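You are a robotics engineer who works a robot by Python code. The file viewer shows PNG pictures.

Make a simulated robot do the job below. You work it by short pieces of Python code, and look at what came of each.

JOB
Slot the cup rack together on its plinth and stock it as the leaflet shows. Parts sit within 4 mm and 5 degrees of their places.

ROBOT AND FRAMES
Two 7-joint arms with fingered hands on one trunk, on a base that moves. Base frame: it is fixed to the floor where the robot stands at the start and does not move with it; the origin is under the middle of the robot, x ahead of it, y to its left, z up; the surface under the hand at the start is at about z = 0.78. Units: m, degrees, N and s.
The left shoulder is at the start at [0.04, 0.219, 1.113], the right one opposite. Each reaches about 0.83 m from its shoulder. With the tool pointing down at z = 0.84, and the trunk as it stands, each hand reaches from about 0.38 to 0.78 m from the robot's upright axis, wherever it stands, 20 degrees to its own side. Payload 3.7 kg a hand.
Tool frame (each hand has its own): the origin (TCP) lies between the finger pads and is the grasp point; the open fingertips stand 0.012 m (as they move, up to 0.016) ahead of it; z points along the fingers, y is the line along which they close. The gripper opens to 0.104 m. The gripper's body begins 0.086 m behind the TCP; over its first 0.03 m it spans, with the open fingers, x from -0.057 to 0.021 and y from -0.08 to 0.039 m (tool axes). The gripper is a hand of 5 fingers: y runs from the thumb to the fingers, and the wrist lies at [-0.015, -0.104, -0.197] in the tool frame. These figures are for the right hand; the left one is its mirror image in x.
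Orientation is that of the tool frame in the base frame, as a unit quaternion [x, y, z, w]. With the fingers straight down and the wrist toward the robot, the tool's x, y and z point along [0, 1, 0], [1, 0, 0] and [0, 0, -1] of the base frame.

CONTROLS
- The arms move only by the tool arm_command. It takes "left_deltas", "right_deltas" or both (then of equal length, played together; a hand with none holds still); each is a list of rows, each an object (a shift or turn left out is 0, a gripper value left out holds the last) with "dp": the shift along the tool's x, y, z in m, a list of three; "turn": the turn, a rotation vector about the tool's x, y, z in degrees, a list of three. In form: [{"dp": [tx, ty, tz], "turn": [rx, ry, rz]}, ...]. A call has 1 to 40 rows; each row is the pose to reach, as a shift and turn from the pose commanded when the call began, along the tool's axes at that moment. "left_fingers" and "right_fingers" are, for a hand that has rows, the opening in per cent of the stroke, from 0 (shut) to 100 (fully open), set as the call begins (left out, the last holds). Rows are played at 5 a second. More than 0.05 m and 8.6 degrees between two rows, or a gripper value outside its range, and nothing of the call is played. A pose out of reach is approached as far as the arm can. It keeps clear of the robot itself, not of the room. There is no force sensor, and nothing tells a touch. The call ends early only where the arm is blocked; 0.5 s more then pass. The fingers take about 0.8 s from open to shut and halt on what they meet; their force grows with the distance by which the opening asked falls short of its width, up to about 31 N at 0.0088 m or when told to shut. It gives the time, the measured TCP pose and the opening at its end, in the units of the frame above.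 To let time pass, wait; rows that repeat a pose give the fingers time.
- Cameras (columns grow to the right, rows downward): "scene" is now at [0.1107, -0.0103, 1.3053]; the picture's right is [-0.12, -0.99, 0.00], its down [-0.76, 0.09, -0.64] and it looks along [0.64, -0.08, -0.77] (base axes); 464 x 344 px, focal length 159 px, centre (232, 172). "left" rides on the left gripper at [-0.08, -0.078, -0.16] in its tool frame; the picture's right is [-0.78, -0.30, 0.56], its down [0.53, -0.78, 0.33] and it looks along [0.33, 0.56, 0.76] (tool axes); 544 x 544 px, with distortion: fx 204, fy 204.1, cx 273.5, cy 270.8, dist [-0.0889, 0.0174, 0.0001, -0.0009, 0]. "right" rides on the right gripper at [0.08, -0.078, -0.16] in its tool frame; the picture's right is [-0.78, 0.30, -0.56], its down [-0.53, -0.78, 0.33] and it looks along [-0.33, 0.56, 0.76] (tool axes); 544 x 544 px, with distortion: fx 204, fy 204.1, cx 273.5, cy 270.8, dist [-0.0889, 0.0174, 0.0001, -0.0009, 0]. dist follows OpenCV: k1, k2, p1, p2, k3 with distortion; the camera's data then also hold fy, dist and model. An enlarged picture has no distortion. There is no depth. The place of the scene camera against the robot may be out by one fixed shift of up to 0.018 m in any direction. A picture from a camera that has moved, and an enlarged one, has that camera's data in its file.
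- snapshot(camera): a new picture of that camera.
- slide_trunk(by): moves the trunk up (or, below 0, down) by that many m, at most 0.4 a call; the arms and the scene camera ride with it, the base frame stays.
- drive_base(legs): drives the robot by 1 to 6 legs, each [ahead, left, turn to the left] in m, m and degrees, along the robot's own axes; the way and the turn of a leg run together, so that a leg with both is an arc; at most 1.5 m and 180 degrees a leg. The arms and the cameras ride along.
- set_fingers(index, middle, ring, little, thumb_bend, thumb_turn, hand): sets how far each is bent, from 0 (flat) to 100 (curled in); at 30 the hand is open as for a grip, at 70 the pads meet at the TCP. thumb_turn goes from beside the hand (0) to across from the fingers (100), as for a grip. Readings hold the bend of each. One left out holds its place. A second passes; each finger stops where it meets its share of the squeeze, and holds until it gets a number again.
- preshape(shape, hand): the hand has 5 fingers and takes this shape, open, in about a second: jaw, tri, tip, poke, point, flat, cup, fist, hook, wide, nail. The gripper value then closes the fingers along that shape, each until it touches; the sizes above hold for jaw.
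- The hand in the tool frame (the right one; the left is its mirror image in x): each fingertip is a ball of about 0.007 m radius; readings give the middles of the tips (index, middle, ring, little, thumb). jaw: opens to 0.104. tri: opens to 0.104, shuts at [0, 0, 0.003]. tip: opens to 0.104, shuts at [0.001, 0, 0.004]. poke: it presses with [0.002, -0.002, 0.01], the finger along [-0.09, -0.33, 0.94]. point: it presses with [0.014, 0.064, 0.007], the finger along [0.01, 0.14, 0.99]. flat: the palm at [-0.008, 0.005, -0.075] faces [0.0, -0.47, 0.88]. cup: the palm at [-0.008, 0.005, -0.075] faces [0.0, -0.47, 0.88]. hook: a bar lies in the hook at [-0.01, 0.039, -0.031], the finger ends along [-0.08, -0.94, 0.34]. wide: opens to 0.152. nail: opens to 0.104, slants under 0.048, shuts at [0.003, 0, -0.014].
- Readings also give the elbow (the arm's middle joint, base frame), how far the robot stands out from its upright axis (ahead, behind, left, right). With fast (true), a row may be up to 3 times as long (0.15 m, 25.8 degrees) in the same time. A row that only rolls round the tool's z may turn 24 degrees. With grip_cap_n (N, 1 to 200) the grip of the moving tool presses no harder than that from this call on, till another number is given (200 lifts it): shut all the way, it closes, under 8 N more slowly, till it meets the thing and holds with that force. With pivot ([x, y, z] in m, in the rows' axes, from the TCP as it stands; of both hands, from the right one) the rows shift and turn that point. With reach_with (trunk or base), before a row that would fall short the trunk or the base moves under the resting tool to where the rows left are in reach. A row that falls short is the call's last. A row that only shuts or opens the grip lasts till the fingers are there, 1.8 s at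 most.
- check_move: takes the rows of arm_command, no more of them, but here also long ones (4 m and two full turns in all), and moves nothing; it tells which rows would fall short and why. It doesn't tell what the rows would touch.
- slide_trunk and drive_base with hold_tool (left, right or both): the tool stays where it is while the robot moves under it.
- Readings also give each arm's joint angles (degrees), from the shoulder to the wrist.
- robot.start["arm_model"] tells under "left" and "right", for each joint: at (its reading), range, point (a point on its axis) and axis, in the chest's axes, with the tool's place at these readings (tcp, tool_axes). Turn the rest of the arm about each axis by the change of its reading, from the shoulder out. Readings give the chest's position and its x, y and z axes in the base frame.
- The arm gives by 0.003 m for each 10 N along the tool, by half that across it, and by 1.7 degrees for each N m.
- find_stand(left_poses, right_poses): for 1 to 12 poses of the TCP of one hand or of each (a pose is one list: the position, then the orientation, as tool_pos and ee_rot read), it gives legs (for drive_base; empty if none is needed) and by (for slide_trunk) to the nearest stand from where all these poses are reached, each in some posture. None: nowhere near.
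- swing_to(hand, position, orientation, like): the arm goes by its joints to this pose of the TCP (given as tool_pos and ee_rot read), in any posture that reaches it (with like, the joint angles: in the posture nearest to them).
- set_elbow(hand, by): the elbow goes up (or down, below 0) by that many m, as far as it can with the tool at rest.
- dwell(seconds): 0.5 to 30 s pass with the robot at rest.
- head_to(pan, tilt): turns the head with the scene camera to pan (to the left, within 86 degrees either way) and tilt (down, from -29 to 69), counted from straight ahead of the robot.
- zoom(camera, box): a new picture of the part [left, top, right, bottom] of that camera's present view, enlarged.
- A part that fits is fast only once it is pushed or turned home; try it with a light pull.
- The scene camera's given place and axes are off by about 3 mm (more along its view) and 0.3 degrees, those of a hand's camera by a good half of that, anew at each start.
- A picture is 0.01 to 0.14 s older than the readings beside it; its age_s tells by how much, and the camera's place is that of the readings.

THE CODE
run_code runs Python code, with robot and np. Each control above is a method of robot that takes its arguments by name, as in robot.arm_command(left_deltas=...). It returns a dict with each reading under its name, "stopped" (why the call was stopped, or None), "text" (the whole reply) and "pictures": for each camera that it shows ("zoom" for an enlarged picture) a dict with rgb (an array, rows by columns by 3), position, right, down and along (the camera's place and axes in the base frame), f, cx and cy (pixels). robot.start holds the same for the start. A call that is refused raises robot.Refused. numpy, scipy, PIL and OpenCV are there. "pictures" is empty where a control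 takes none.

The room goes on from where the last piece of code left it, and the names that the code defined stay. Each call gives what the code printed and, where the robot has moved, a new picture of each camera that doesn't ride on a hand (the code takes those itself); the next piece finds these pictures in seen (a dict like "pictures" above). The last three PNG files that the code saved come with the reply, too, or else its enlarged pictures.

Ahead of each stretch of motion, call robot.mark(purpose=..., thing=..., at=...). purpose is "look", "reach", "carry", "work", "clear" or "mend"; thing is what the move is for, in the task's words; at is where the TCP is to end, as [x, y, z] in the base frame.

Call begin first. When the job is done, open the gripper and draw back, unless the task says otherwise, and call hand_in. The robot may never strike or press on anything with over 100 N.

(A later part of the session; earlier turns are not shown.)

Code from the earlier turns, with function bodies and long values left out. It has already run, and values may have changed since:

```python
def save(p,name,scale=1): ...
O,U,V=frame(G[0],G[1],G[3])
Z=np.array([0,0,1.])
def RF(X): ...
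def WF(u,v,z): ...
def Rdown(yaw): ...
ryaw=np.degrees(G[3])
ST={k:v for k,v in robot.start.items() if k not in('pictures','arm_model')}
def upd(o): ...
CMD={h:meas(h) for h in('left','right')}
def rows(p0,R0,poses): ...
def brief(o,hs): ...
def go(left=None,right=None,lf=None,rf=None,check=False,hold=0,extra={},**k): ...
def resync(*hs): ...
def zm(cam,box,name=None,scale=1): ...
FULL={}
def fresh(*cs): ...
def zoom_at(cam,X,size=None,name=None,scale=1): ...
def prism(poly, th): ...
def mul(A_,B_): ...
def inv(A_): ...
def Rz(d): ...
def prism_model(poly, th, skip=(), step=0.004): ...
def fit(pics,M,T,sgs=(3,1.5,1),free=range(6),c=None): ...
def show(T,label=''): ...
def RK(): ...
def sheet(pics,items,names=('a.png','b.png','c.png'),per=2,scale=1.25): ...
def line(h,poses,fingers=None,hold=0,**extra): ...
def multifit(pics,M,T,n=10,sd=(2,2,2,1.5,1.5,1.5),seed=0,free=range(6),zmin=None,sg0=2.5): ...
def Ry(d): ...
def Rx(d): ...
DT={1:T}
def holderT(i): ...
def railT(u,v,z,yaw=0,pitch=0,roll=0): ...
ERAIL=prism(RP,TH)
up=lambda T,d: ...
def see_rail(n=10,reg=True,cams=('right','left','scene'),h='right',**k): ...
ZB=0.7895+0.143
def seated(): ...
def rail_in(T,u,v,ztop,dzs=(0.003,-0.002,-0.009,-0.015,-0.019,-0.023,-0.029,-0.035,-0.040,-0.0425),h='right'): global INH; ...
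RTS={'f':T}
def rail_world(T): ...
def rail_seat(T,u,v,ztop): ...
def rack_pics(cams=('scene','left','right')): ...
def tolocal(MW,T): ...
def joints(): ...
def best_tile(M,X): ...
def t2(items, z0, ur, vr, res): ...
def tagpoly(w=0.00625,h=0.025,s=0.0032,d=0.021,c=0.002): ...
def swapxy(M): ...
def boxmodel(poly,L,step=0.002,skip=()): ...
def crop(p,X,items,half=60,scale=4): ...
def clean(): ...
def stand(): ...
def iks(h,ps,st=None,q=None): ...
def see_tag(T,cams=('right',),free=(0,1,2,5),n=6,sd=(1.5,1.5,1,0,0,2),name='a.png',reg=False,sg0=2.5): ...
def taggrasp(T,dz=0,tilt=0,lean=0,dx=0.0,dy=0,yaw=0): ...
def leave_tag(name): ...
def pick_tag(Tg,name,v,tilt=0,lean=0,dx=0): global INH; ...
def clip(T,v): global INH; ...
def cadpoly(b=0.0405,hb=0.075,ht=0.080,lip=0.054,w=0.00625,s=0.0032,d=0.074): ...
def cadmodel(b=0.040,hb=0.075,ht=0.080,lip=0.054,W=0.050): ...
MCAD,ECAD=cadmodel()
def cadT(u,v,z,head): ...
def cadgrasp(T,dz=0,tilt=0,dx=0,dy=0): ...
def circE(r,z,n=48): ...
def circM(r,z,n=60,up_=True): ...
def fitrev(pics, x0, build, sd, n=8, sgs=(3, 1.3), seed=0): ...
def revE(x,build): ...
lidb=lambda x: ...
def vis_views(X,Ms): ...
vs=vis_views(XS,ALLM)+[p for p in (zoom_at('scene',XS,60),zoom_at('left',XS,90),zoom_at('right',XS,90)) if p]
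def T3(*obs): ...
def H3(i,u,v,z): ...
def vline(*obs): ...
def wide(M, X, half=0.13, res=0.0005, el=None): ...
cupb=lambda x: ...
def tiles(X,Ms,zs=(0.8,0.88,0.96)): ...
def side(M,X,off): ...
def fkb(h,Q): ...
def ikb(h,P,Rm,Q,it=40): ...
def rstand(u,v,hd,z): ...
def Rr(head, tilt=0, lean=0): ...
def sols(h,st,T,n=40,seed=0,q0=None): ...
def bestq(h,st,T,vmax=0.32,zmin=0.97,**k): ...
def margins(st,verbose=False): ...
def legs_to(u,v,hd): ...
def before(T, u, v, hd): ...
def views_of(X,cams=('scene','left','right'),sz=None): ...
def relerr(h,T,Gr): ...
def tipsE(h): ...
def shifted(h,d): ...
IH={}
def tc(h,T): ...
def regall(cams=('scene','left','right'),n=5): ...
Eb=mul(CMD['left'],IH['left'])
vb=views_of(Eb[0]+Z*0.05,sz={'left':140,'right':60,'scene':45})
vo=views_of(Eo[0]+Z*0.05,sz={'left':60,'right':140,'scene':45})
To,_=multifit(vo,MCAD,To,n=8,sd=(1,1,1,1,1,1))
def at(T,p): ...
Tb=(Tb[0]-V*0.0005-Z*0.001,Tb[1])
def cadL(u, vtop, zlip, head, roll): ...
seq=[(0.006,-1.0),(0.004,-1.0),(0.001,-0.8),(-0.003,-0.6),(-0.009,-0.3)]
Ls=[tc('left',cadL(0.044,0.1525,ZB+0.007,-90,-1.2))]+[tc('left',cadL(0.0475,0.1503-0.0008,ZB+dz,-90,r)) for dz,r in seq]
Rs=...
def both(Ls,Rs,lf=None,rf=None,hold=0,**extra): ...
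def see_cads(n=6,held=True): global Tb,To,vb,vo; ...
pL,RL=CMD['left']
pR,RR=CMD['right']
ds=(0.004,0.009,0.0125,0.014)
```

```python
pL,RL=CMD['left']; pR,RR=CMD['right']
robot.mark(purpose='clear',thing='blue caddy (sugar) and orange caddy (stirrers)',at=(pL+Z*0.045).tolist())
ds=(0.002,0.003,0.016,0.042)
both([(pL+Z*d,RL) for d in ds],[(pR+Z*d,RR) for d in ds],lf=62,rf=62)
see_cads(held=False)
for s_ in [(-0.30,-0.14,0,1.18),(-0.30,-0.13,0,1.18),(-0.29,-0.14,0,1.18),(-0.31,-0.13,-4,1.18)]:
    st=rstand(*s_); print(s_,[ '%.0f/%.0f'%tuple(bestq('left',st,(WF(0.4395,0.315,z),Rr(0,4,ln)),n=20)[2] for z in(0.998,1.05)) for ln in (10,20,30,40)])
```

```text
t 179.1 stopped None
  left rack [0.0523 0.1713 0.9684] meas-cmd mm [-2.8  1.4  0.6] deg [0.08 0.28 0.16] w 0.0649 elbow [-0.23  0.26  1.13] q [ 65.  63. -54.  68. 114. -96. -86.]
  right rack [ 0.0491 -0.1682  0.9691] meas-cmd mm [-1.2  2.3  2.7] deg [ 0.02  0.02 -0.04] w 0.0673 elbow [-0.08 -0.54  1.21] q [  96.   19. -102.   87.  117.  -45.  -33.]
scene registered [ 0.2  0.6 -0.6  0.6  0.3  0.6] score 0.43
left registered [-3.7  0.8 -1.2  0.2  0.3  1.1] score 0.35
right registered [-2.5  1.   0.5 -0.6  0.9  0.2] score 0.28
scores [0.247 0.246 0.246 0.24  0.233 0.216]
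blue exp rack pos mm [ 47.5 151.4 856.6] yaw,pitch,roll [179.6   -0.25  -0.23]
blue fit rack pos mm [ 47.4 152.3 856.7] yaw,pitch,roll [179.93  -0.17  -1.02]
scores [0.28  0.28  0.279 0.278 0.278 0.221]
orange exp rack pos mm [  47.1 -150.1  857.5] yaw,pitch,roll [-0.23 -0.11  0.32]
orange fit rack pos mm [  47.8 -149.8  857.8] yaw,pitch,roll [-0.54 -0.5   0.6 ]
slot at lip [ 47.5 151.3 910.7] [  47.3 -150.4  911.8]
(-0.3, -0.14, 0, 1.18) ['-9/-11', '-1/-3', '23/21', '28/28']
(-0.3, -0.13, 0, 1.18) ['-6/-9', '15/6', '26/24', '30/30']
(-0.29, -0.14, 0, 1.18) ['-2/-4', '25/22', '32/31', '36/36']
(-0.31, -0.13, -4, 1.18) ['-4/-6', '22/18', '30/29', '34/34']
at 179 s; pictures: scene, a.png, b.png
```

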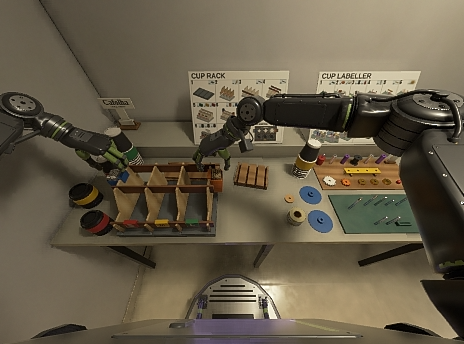

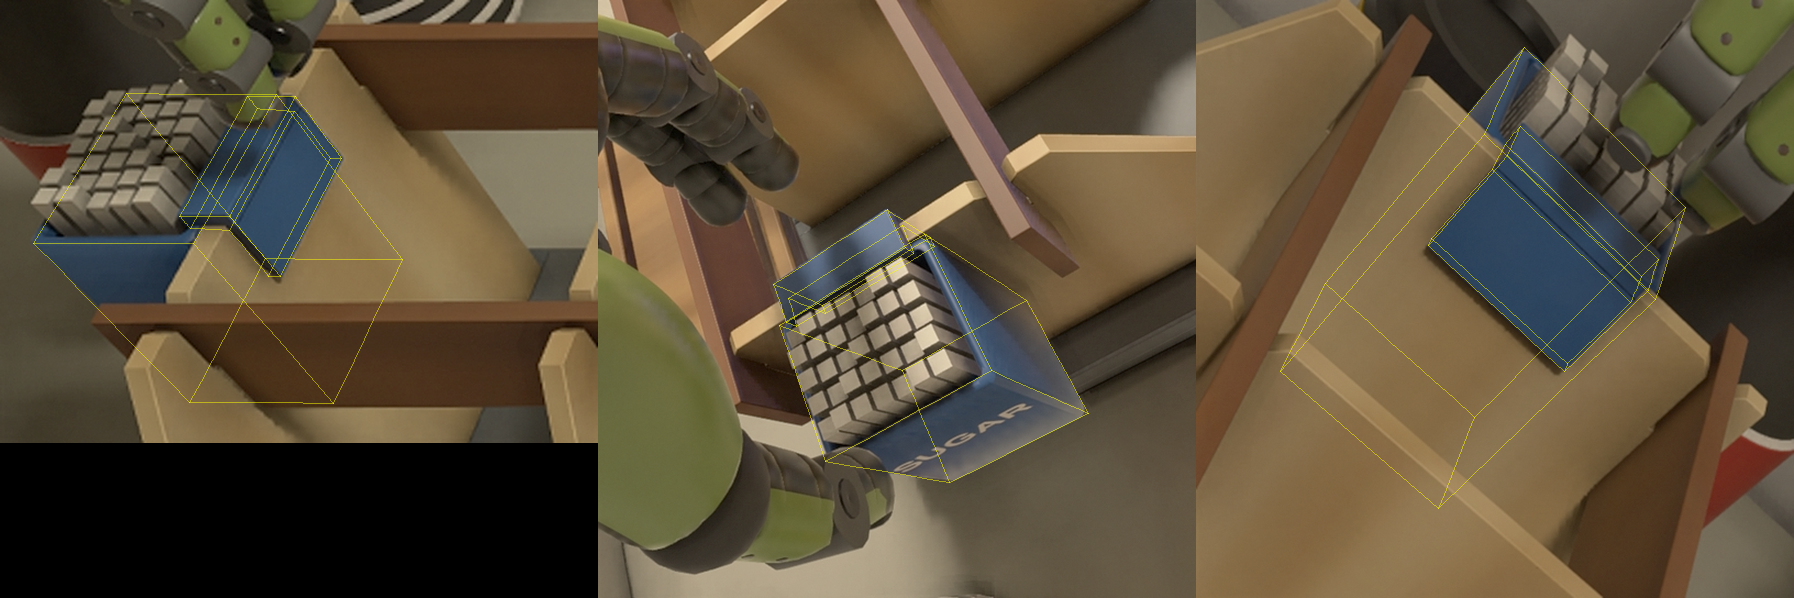

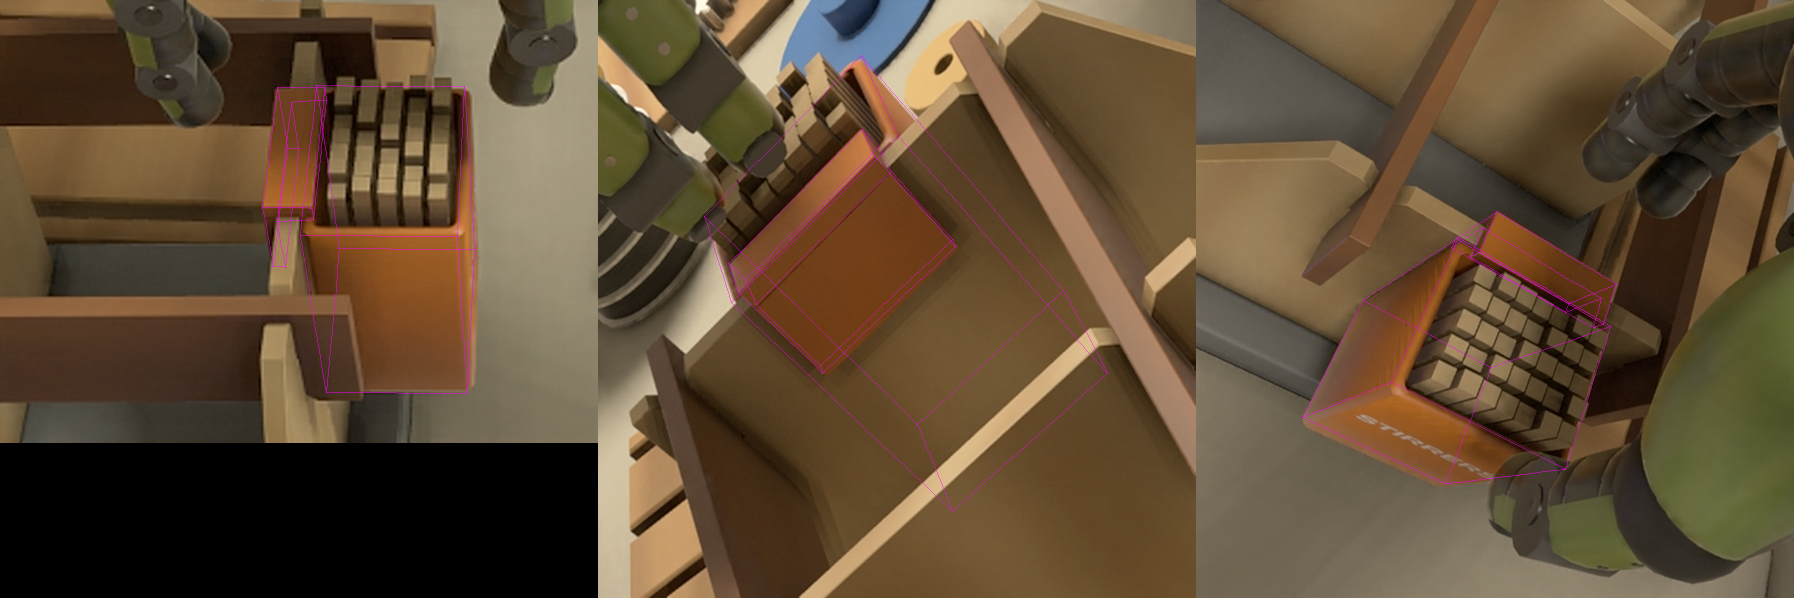

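```python
CADH={'blue':Tb,'orange':To}
def signmodel(hf=0.029,hb=0.090,ht=0.140,th=0.003,wf=0.0063,ws=0.02,br=0.005):
    poly=[(-ws,hf),(ws,hf),(ws,hb),(0.075,hb),(0.075,ht),(-0.075,ht),(-0.075,hb),(-ws,hb)]
    fp=[(-wf,0),(-wf+0.003,0),(-wf+0.003,hf-br),(wf-0.003,hf-br),(wf-0.003,0),(wf,0),(wf,hf),(-wf,hf)]
    M=np.concatenate([prism_model(poly,th,step=0.003),boxmodel(fp,0.07,step=0.003,skip=(1,2,3))])
    Ef=prism(fp,0.07)[:,:,[1,0,2]]
    return M,np.concatenate([prism(poly,th),Ef])
MSIGN,ESIGN=signmodel()
TS=railT(0.4393,0.3148,0.8765)
sv=[vs[i] for i in (1,2,3,4,5,7,8)]
TS,_=multifit(sv,MSIGN,TS,n=4,sd=(1,1,1,.5,.5,.5)); show(TS)
for k,vals in (('hf',(0.027,0.028,0.029,0.030,0.031,0.032)),('th',(0.002,0.003,0.004,0.005)),('wf',(0.005,0.006,0.007,0.008)),('ws',(0.018,0.02,0.022))):
    print(k,[(v,round(fit(sv,signmodel(**{k:v})[0],TS,sgs=(1.2,),free=(1,2))[1],3)) for v in vals])
sheet([sv[1],sv[3],sv[4],sv[6]],[(ESIGN,TS,(255,0,255,130))],scale=1.5)
```

```text
scores [0.339 0.338 0.338 0.338]
 rack pos mm [436.6 314.5 876.8] yaw,pitch,roll [-90.22  -0.16  -0.47]
hf [(0.027, np.float64(0.354)), (0.028, np.float64(0.355)), (0.029, np.float64(0.339)), (0.03, np.float64(0.33)), (0.031, np.float64(0.323)), (0.032, np.float64(0.319))]
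th [(0.002, np.float64(0.349)), (0.003, np.float64(0.339)), (0.004, np.float64(0.32)), (0.005, np.float64(0.308))]
wf [(0.005, np.float64(0.34)), (0.006, np.float64(0.341)), (0.007, np.float64(0.327)), (0.008, np.float64(0.306))]
ws [(0.018, np.float64(0.306)), (0.02, np.float64(0.339)), (0.022, np.float64(0.306))]
at 179 s; pictures: a.png, b.png
```

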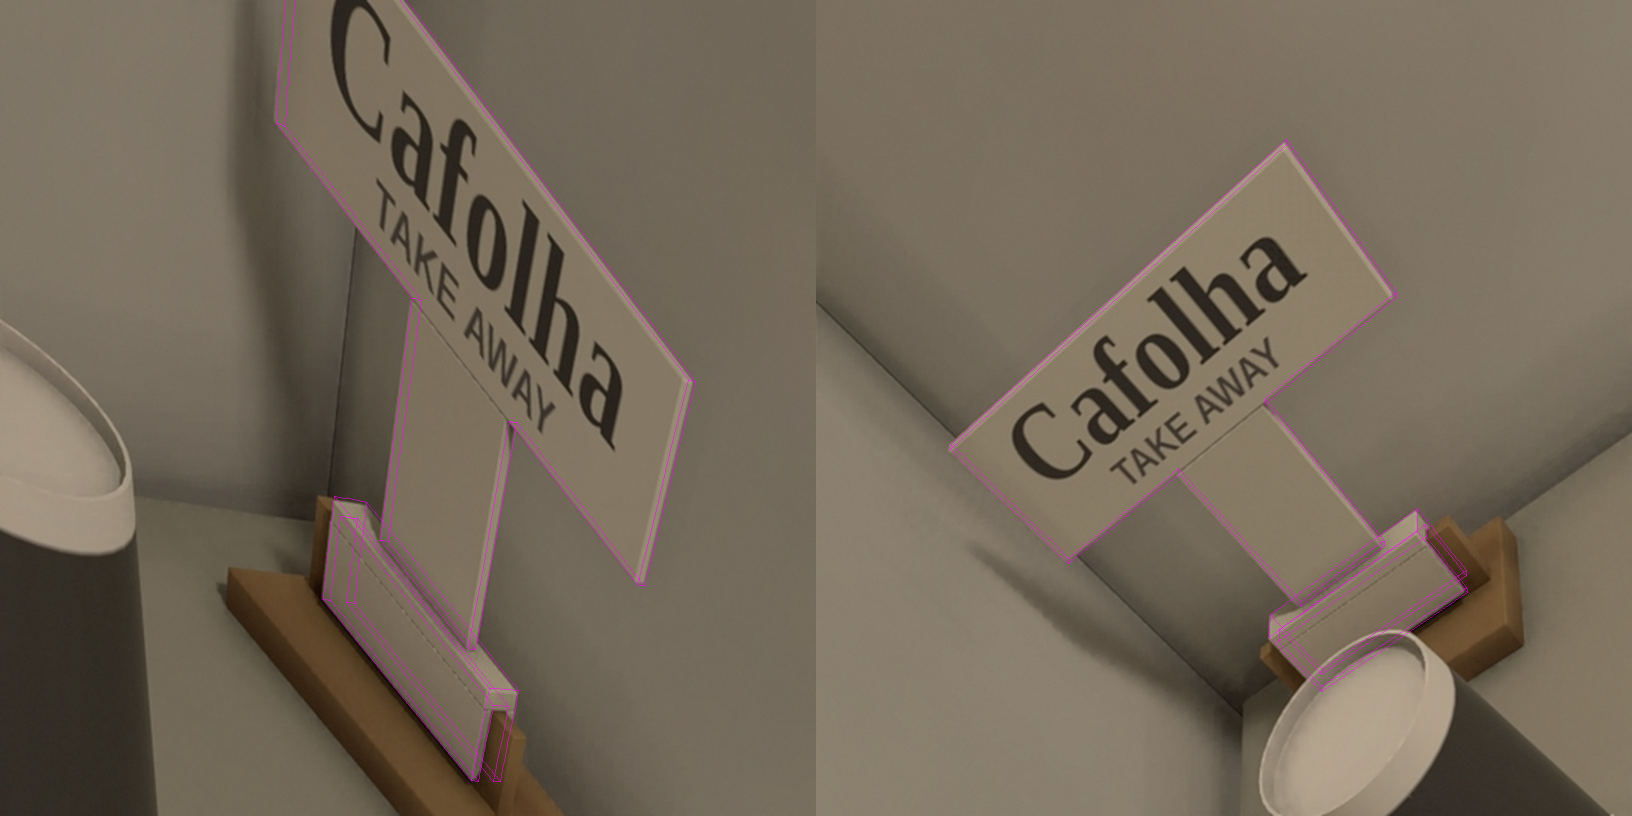

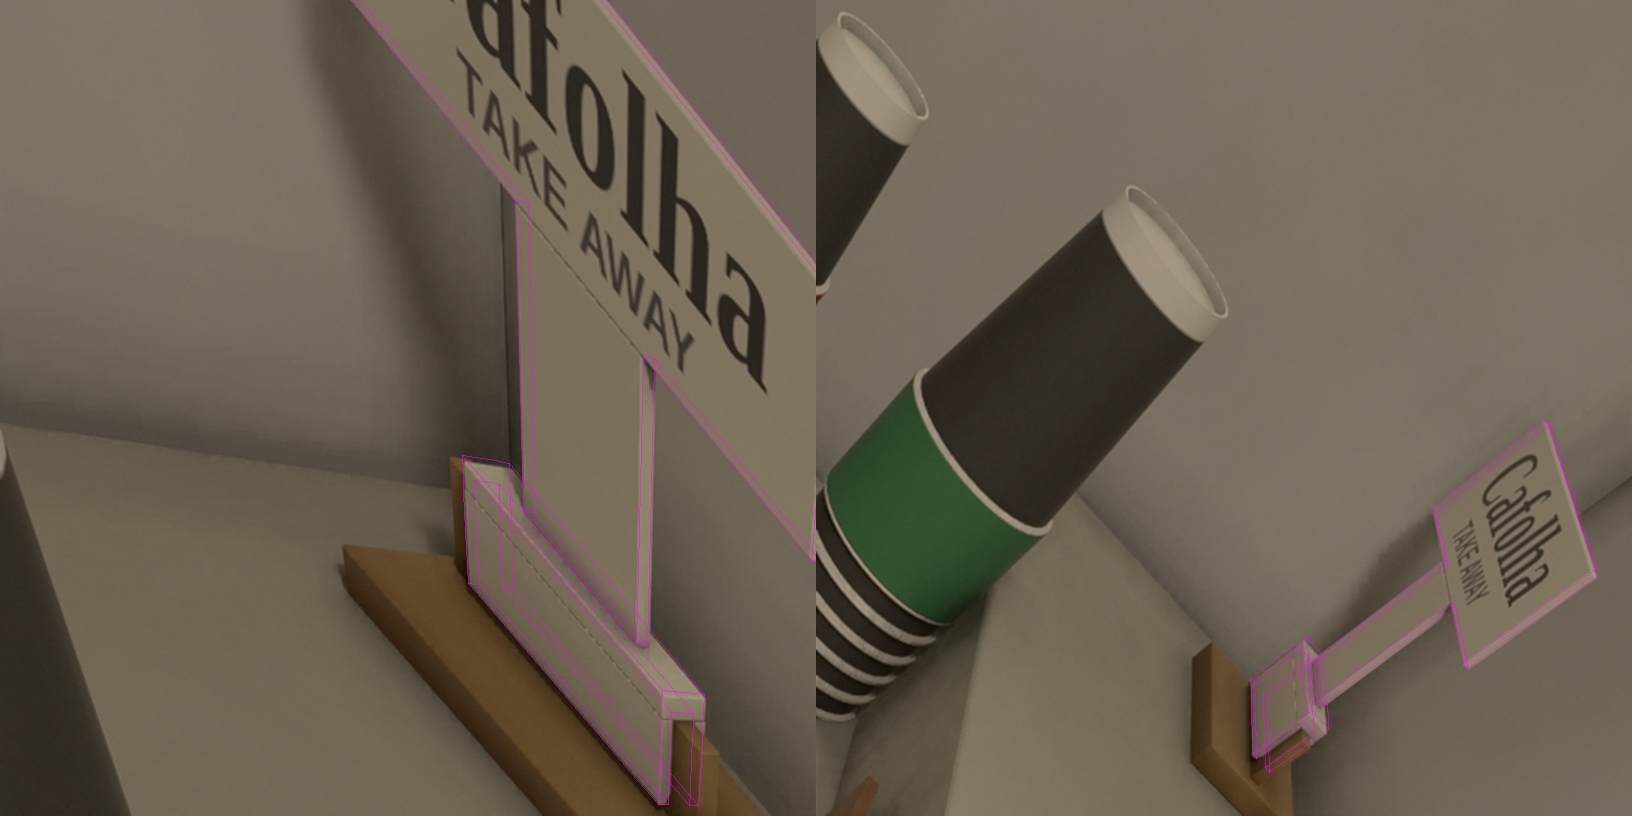

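```python
MSIGN,ESIGN=signmodel(hf=0.028,wf=0.006,th=0.0028)
TS,_=fit(sv,MSIGN,railT(0.4372,0.3146,0.8768),free=(0,1,2,5)); show(TS)
def signgrasp(T,lean=25,tilt=4,z=0.119): return mul(T,(np.array([0,0,z]),Rdown(90)@Rx(-tilt)@Ry(lean)))
GS=signgrasp(TS); print(RF(GS[0]),GS[1][:,2]@RK())
S2=(-0.295,-0.135,0)
Hv=(GS[0]-U*0.012-V*0.010+Z*0.052,GS[1]); Tp=before(Hv,*S2); print(RF(Tp[0]),legs_to(*S2))
LW=[(WF(0.10,0.17,1.03),Rr(-68,0,5)),Tp]; RW=[(WF(0.04,-0.22,1.02),Rr(85)),(WF(0.02,-0.39,1.05),Rr(65))]
o=go(left=LW,right=RW,check=True,v=0.04,wmax=7.5,blend=0.04)
if 'every row is in reach' in o['text']:
    robot.mark(purpose='reach',thing='sign',at=GS[0].tolist())
    go(left=LW,right=RW,lf=22,v=0.04,wmax=7.5,blend=0.04)
    print('elbow V after drive',RF(ST['left_elbow'])[1]+0.095)
```

```text
rack pos mm [436.9 314.7 877. ] yaw,pitch,roll [-89.89   0.     0.  ]
[0.4369 0.3147 0.996 ] [ 0.0624  0.4227 -0.9041]
[0.3062 0.2054 1.048 ] [0.12120431321891034, 0.09499318141193162, 0.3693740326880821]
15 rows; every row is in reach
left fingertips at the last pose, as now bent (base frame): [[0.937, 0.166, 1.045], [0.942, 0.182, 1.052], [0.89, 0.185, 1.112], [0.891, 0.194, 1.12], [0.863, 0.197, 1.044]]
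right fingertips at the last pose, as now bent (base frame): [[0.477, -0.268, 1.047], [0.49, -0.28, 1.047], [0.471, -0.326, 1.107], [0.479, -0.335, 1.114], [0.43, -0.335, 1.048]]
t 183.2 stopped None
  left rack [0.302  0.2055 1.0489] meas-cmd mm [-4.1  0.   0.9] deg [-0.14 -0.22 -0.04] w 0.0242 elbow [-0.11  0.15  1.17] q [ 85.  35. -66.  45.  44. -63.   4.]
  right rack [ 0.0188 -0.3909  1.0506] meas-cmd mm [-1.2 -0.9  0.6] deg [-0.19 -0.17  0.25] w 0.0672 elbow [-0.21 -0.71  1.26] q [ 113.   58. -107.  112.  112.  -52.  -17.]
elbow V after drive 0.24777548726989437
at 183 s; pictures: scene
```

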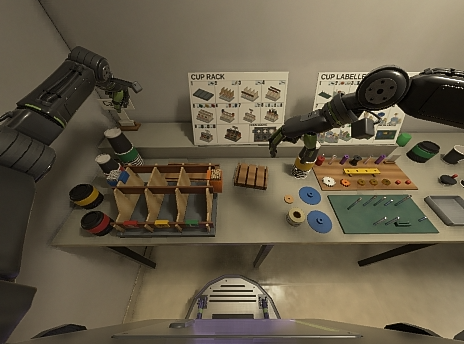

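```python
fresh('scene','left','right'); regall(('scene',),n=4)
PG2=zm('scene',[387,118,464,175]); PG3=zm('scene',[387,160,464,217])
o=upd(robot.drive_base(legs=[legs_to(*S2)])); print(o['stopped'],RF(np.array([*ST['robot x, y, heading'][:2],0])),ST['robot x, y, heading'][2]-ryaw); resync('left','right')
for h in CMD: print(h,RF(CMD[h][0]),np.round(RF(ST[h+'_elbow']),2),np.round(ST[h+'_joint angles']))
fresh('scene','left','right'); PP=regall(('scene','right'))
XS=TS[0]+Z*0.08
sv2=[zoom_at('left',XS,220),zoom_at('scene',XS,60),zoom_at('right',XS,70)]; sv2=[p for p in sv2 if p]
sheet(sv2,[(ESIGN,TS,(255,0,255,130)),tipsE('left')],names=('a.png',),per=3,scale=1.1); save(FULL['left'],'l.png',1.5); save(PG2,'b.png',2)
```

```text
scene registered [0.5 1.3 0.3 0.4 1.2 0.4] score 0.43
None [-0.2946 -0.1356  0.    ] -0.0693740326880814
left [0.4226 0.3046 1.0492] [0.01 0.25 1.17] [ 85.  35. -66.  45.  44. -63.   4.]
right [ 0.1433 -0.292   1.0516] [-0.08 -0.62  1.26] [ 113.   58. -107.  113.  112.  -52.  -17.]
scene registered [ 0.5  0.9 -0.5  0.8  0.1  0.3] score 0.40
right registered [-0.9 -0.   2.3 -0.5 -0.5 -1. ] score 0.29
at 185 s; pictures: scene, a.png, l.png, b.png
```

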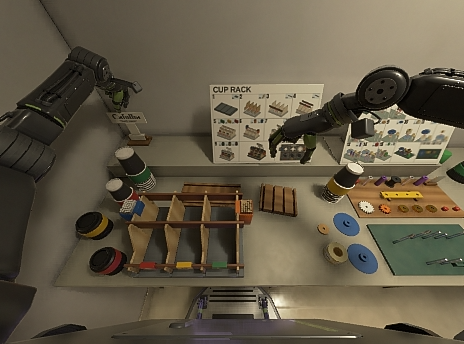

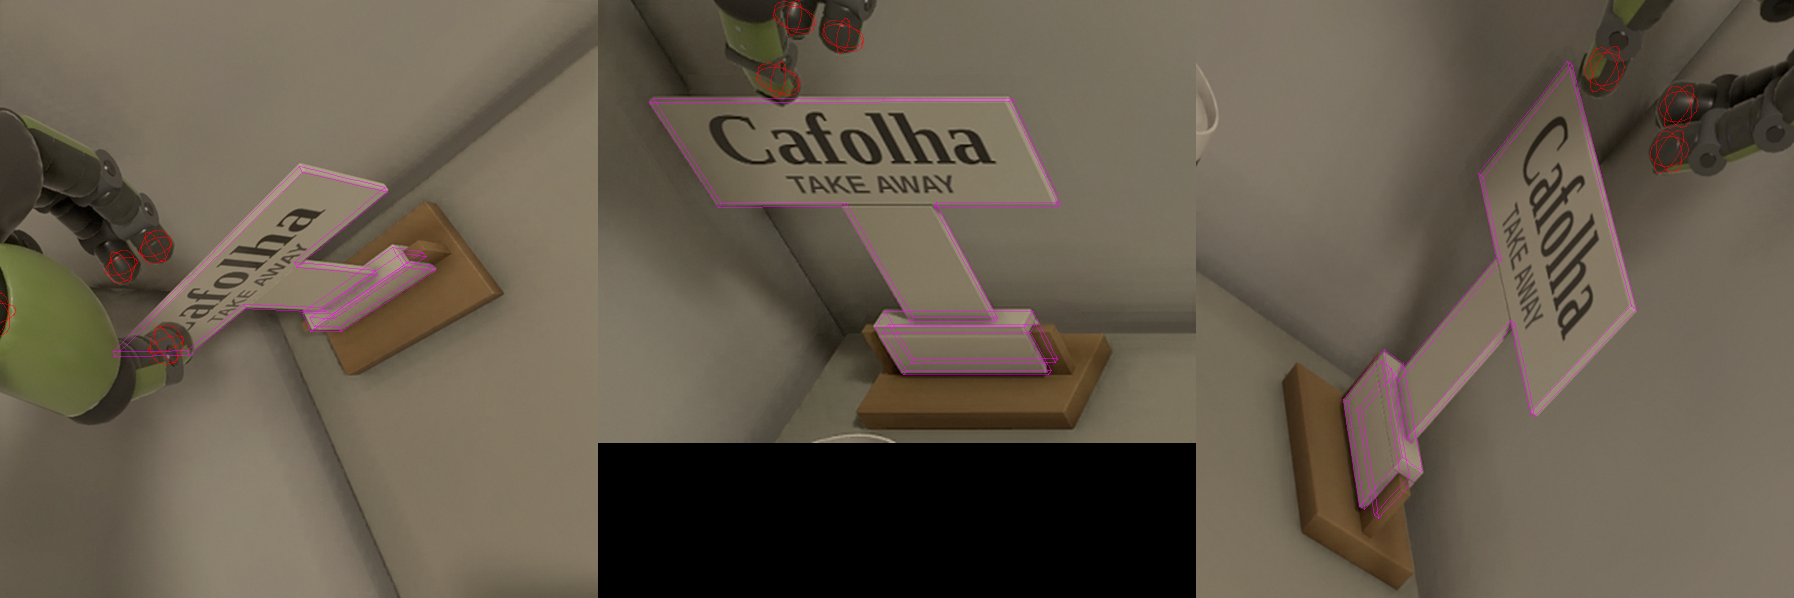

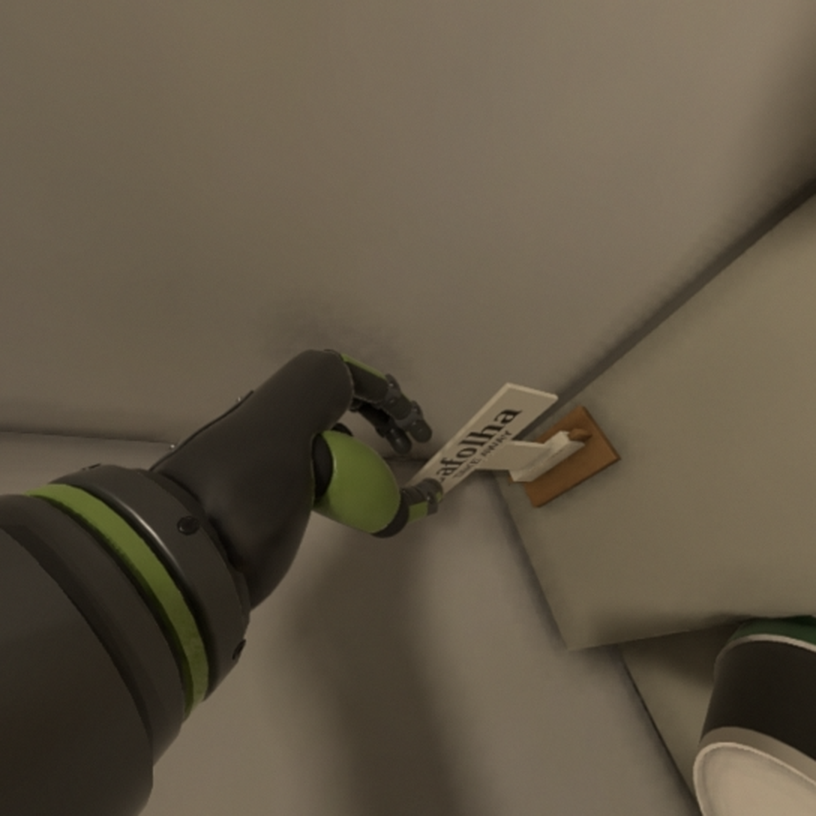

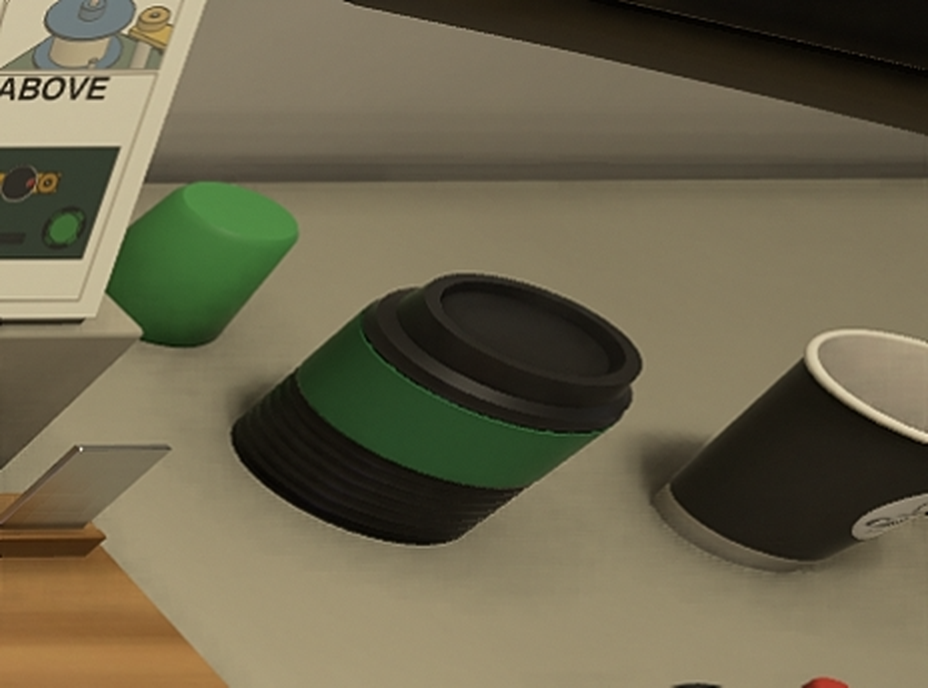

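```python
T1,_=fit([sv2[0]],MSIGN,TS,free=(0,1,2)); show(T1,'left cam'); T2,_=fit(sv2[1:],MSIGN,TS,free=(0,1,2,5)); show(T2,'others')
GS=signgrasp(TS)
LW=[up(GS,0.036),GS]
o=go(left=LW,check=True,v=0.015,blend=0.008)
if 'every row is in reach' in o['text']:
    go(left=LW,v=0.015,blend=0.008)
    fresh('scene','left','right'); PP=regall(('scene','right'),n=3)
    sv2=[zoom_at('left',TS[0]+Z*0.1,150),zoom_at('scene',TS[0]+Z*0.11,60),zoom_at('right',TS[0]+Z*0.12,70)]
    sheet(sv2,[(ESIGN,TS,(255,0,255,130)),tipsE('left')],names=('a.png',),per=3,scale=1.1)
    T1,_=fit([sv2[0]],MSIGN,TS,free=(0,1,2)); show(T1,'left cam'); print(ST['left_fingertips'])
```

```text
left cam rack pos mm [437.5 313.8 876.6] yaw,pitch,roll [-89.89   0.     0.  ]
others rack pos mm [437.7 315.2 877.1] yaw,pitch,roll [-89.82   0.     0.  ]
6 rows; every row is in reach
left fingertips at the last pose, as now bent (base frame): [[1.076, 0.238, 0.99], [1.081, 0.253, 0.997], [1.049, 0.252, 1.056], [1.05, 0.259, 1.066], [1.042, 0.256, 0.992]]
t 186.8 stopped None
  left rack [0.4378 0.3143 0.997 ] meas-cmd mm [ 0.9 -0.4  1. ] deg [-0.16 -0.14  0.03] w 0.0242 elbow [0.03 0.23 1.16] q [ 82.  31. -66.  34.  44. -54.   0.]
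scene registered [-0.1  0.7 -0.4  0.8  0.1  0.2] score 0.40
right registered [-1.   0.3  2.3 -0.5 -0.7 -1.3] score 0.29
left cam rack pos mm [437.6 313.  876.9] yaw,pitch,roll [-89.89   0.     0.  ]
[[-0.0091, 0.018, 0.0042], [0.0087, 0.019, 0.0042], [0.0249, -0.0062, -0.0552], [0.0356, -0.0087, -0.0621], [0.0001, -0.0203, 0.0026]]
at 187 s; pictures: scene, a.png
```

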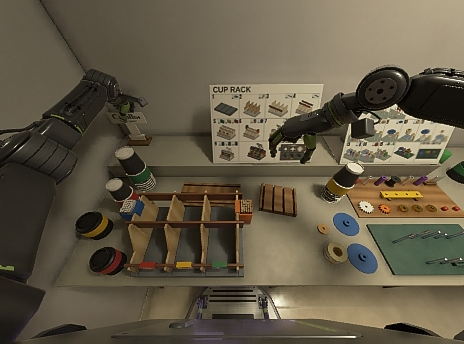

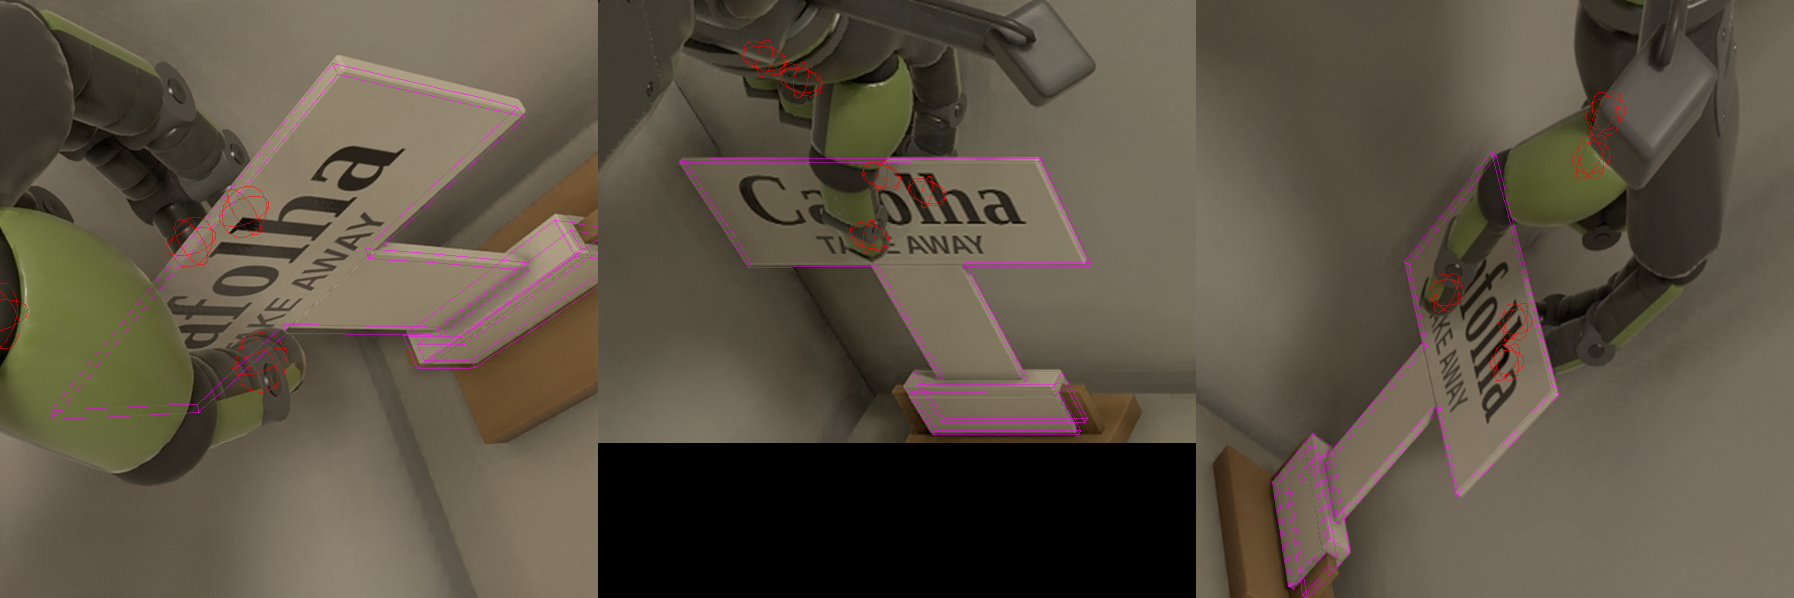

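```python
line('left',[GS],fingers=0,hold=0)
IH['left']=mul(inv(CMD['left']),TS)
robot.mark(purpose='carry',thing='sign',at=WF(0.095,0,ZB-0.023+0.119).tolist())
line('left',[up(GS,d) for d in (0.003,0.009,0.017,0.026,0.036)])
fresh('scene','left','right'); PP=regall(('scene','right'),n=3)
E=mul(CMD['left'],IH['left'])
sv2=[zoom_at('left',E[0]+Z*0.07,200),zoom_at('scene',E[0]+Z*0.05,77),zoom_at('right',E[0]+Z*0.05,90)]
T2,_=multifit(sv2,MSIGN,E,n=6,sd=(1.5,1.5,1.5,1.5,1.5,2)); show(E,'exp'); show(T2,'fit')
sheet(sv2,[(ESIGN,T2,(255,0,255,130))],names=('a.png',),per=3,scale=1.1); print(ST['left_fingertips'])
```

```text
t 188.7 stopped None
  left rack [0.4377 0.3144 0.9968] meas-cmd mm [ 0.9 -0.3  0.8] deg [-0.16 -0.14  0.03] w 0.0 elbow [0.03 0.23 1.16] q [ 82.  31. -66.  34.  44. -54.   0.]
t 190.2 stopped None
  left rack [0.4365 0.314  1.0334] meas-cmd mm [-0.4 -0.7  1.4] deg [-0.16 -0.14  0.03] w 0.0 elbow [0.02 0.23 1.18] q [ 85.  31. -65.  34.  44. -58.  -2.]
scene registered [-0.2  1.  -0.3  0.8  0.4  0.1] score 0.40
right registered [-1.   0.2  2.  -0.4 -0.8 -1.2] score 0.29
scores [0.356 0.356 0.356 0.356 0.356 0.356]
exp rack pos mm [436.9 314.7 913. ] yaw,pitch,roll [-89.89   0.     0.  ]
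fit rack pos mm [429.4 315.7 913.9] yaw,pitch,roll [-88.18   0.46  -2.17]
[[-0.0079, 0.0041, 0.0041], [0.0079, 0.0042, 0.0038], [0.0253, -0.0046, -0.065], [0.037, -0.0066, -0.0711], [-0.0002, -0.008, 0.0026]]
at 190 s; pictures: scene, a.png
```

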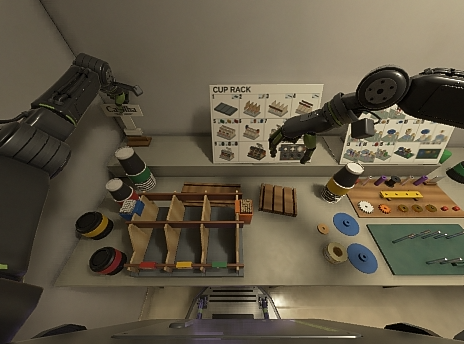

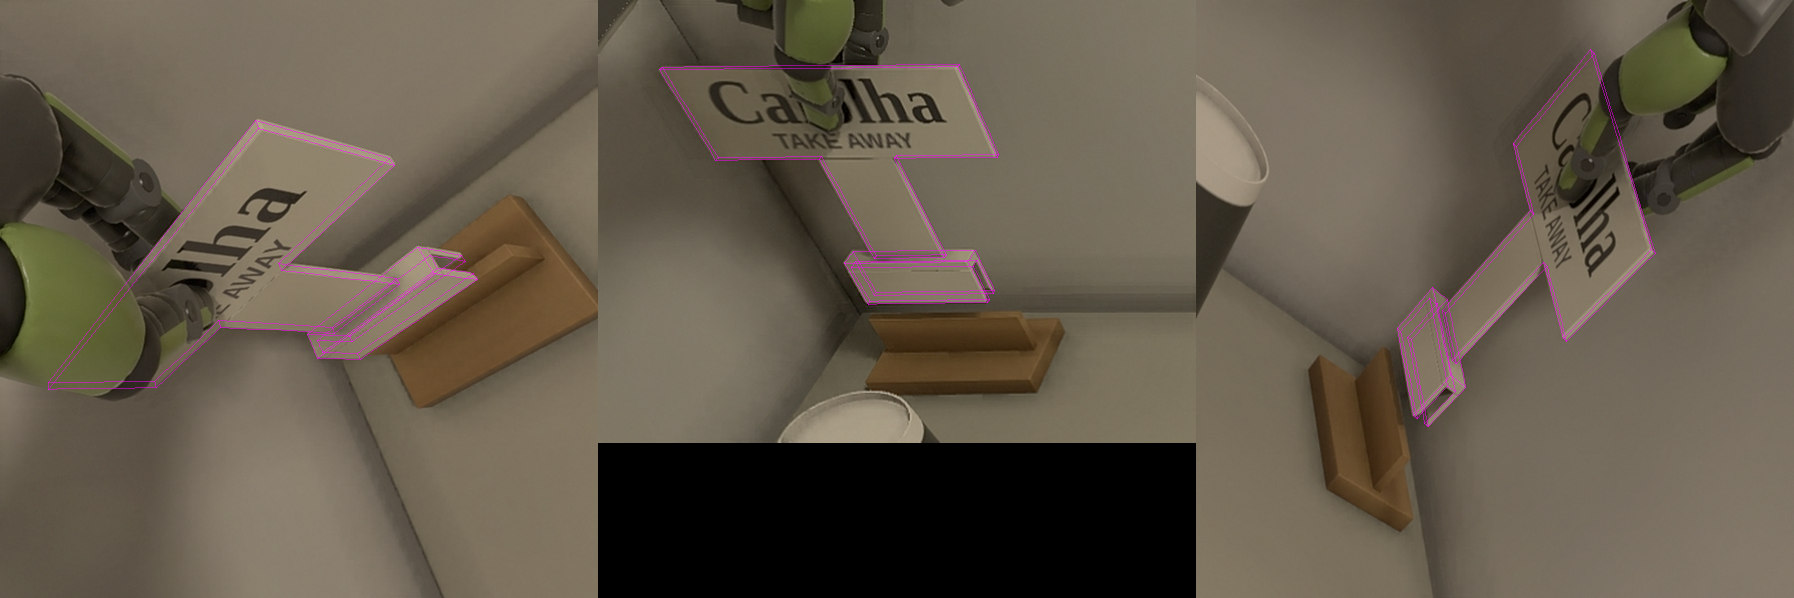

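```python
IH['left']=mul(inv(CMD['left']),T2); show(RTS['b'],'back rail')
S3=(-0.405,-0.22,0)
Hv=tc('left',railT(0.095,0,ZB+0.02)); Tp=before(Hv,*S3); print(RF(Tp[0]),legs_to(*S3))
LW=[tc('left',railT(0.415,0.29,0.935)),tc('left',railT(0.37,0.16,0.958)),Tp]
o=go(left=LW,check=True,v=0.036,blend=0.05)
if 'every row is in reach' in o['text']:
    go(left=LW,v=0.036,blend=0.05)
    o=upd(robot.drive_base(legs=[legs_to(*S3)])); print(o['stopped'],RF(np.array([*ST['robot x, y, heading'][:2],0])),ST['robot x, y, heading'][2]-ryaw); resync('left','right')
    def see_sign(E=None,n=6,sd=(2,2,1.5,1.5,1.5,2),tiles_=False):
        global T2,sv2
        fresh('scene','left','right'); regall(n=4); E=mul(CMD['left'],IH['left']) if E is None else E
        sv2=[zoom_at('left',E[0]+Z*0.07,200),zoom_at('scene',E[0]+Z*0.06,77),zoom_at('right',E[0]+Z*0.06,110)]; sv2=[p for p in sv2 if p]
        ft=[p for p in (zoom_at('left',E[0]+Z*0.005,90),zoom_at('scene',E[0]+Z*0.005,40),zoom_at('right',E[0]+Z*0.005,60)) if p]
        T2,_=multifit(sv2+ft,MSIGN,E,n=n,sd=sd); show(E,'exp'); show(T2,'fit')
        it=[(ESIGN,T2,(255,0,255,130)),(ERAIL,RTS['b'],(0,255,255,110))]
        sheet(sv2,it,names=('a.png',),per=3,scale=1.1); sheet(ft,it,names=('b.png',),per=3,scale=1.1)
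    see_sign()
```

```text
back rail rack pos mm [ 95.    0.5 892.5] yaw,pitch,roll [-90.   0.   0.]
[0.2086 0.0834 1.0708] [-0.11024417042252158, -0.08439653493749516, 0.0693740326880814]
12 rows; every row is in reach
left fingertips at the last pose, as now bent (base frame): [[0.778, 0.087, 1.064], [0.782, 0.101, 1.07], [0.762, 0.094, 1.139], [0.762, 0.103, 1.149], [0.768, 0.097, 1.068]]
t 193.5 stopped None
  left rack [0.2078 0.0832 1.0704] meas-cmd mm [-0.8 -0.2 -0.4] deg [-0.   -0.09  0.02] w 0.0 elbow [-0.01  0.28  1.15] q [  80.   42.  -67.  119.   40. -109.   49.]
None [-0.4038 -0.2251  0.    ] -0.26937403268808424
scene registered [ 0.1  0.4 -0.2  0.6  0.3  0.4] score 0.43
left registered [-1.1  0.5 -0.  -0.1 -0.2 -0.3] score 0.29
right registered [-3.2  0.6  2.4  0.1  0.8 -0.1] score 0.29
scores [0.378 0.378 0.378 0.378 0.378 0.368]
exp rack pos mm [ 96.8  -3.8 952.1] yaw,pitch,roll [-90.2    0.03   0.05]
fit rack pos mm [ 96.3  -1.6 952.2] yaw,pitch,roll [-90.09   0.18  -0.23]
at 195 s; pictures: scene, a.png, b.png
```

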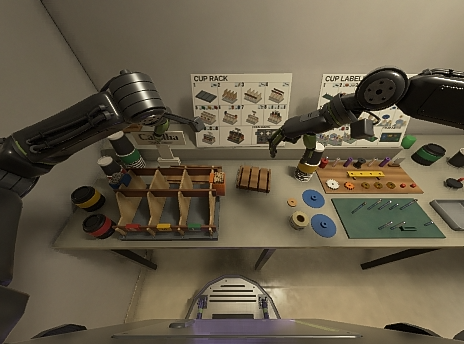

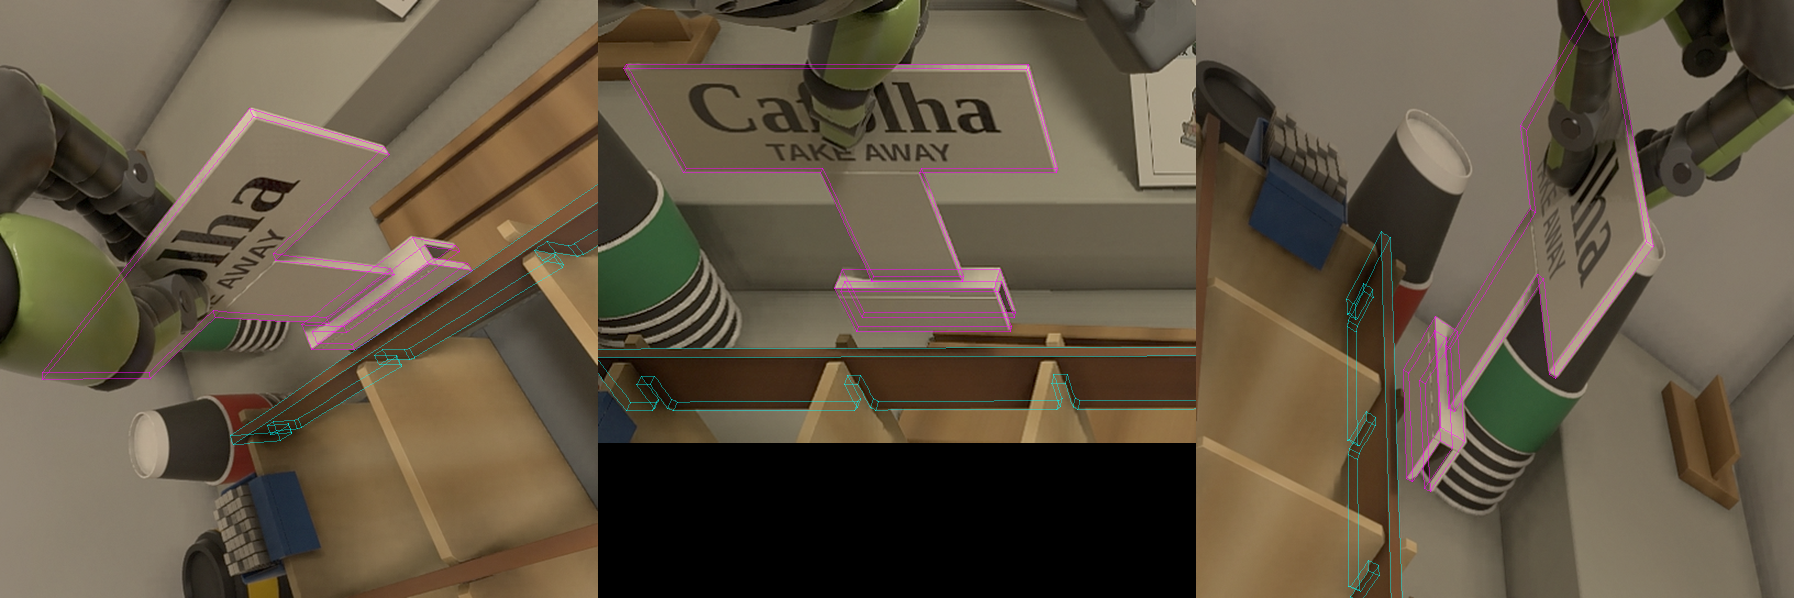

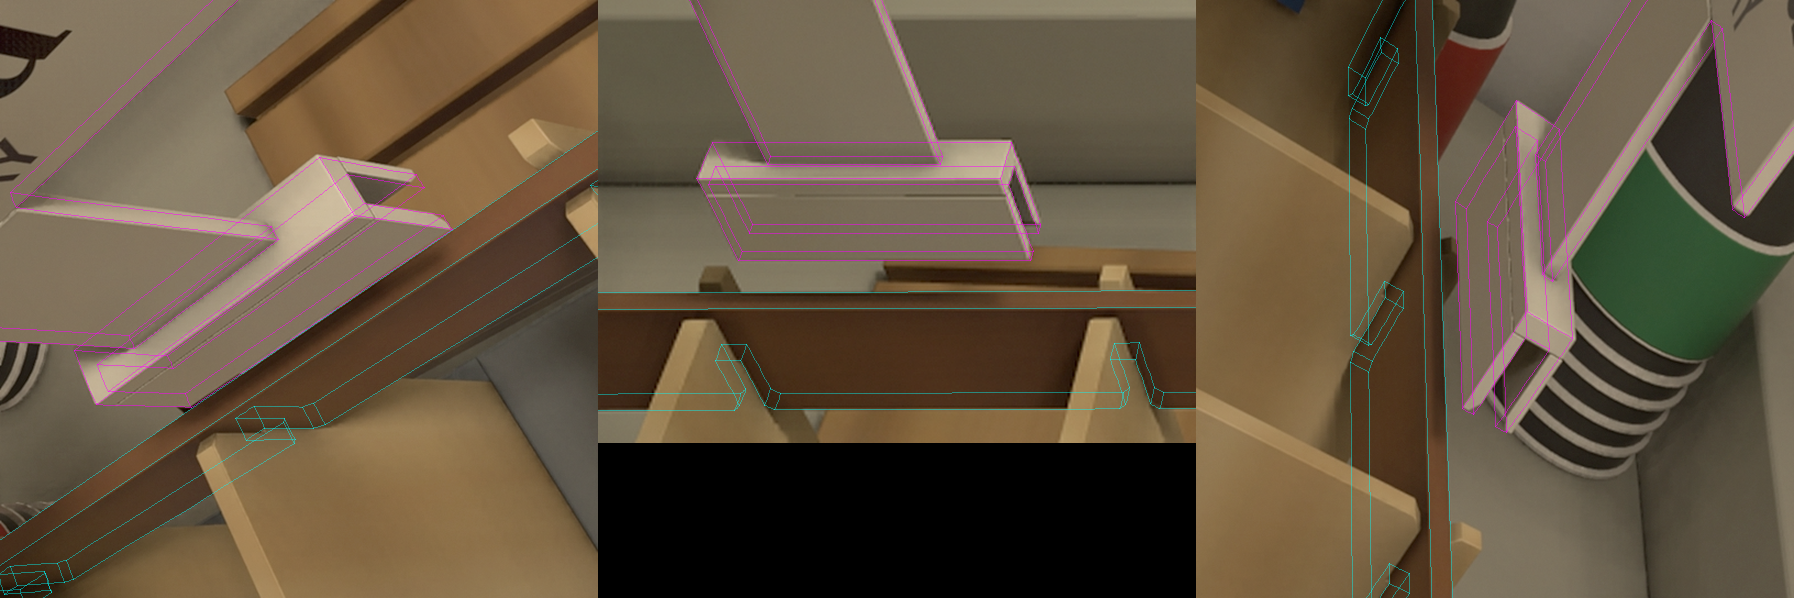

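```python
IH['left']=mul(inv(CMD['left']),T2)
line('left',[tc('left',railT(0.095,0.0002,ZB+dz)) for dz in (0.013,0.006,0.003,0.000,-0.003,-0.007)])
see_sign(sd=(1,1,2,1.5,1,1))
```

```text
t 197.0 stopped None
  left rack [ 0.0969 -0.0007  1.0431] meas-cmd mm [-1.1  1.4 -0.6] deg [ 0.35  0.39 -0.04] w 0.0 elbow [-0.13  0.2   1.14] q [  77.   44.  -68.  120.   37. -106.   50.]
scene registered [-0.   0.8 -0.2  0.6  0.7  0.6] score 0.42
left registered [ 1.   1.  -0.2  0.1  0.   0.6] score 0.28
right registered [-1.6  0.7  1.8 -0.6  0.5  0.2] score 0.29
scores [0.392 0.392 0.392 0.392 0.392 0.392]
exp rack pos mm [ 95.    0.2 925.5] yaw,pitch,roll [-90.   0.   0.]
fit rack pos mm [ 94.6   1.9 924.9] yaw,pitch,roll [-89.96   0.32  -0.22]
at 197 s; pictures: scene, a.png, b.png
```

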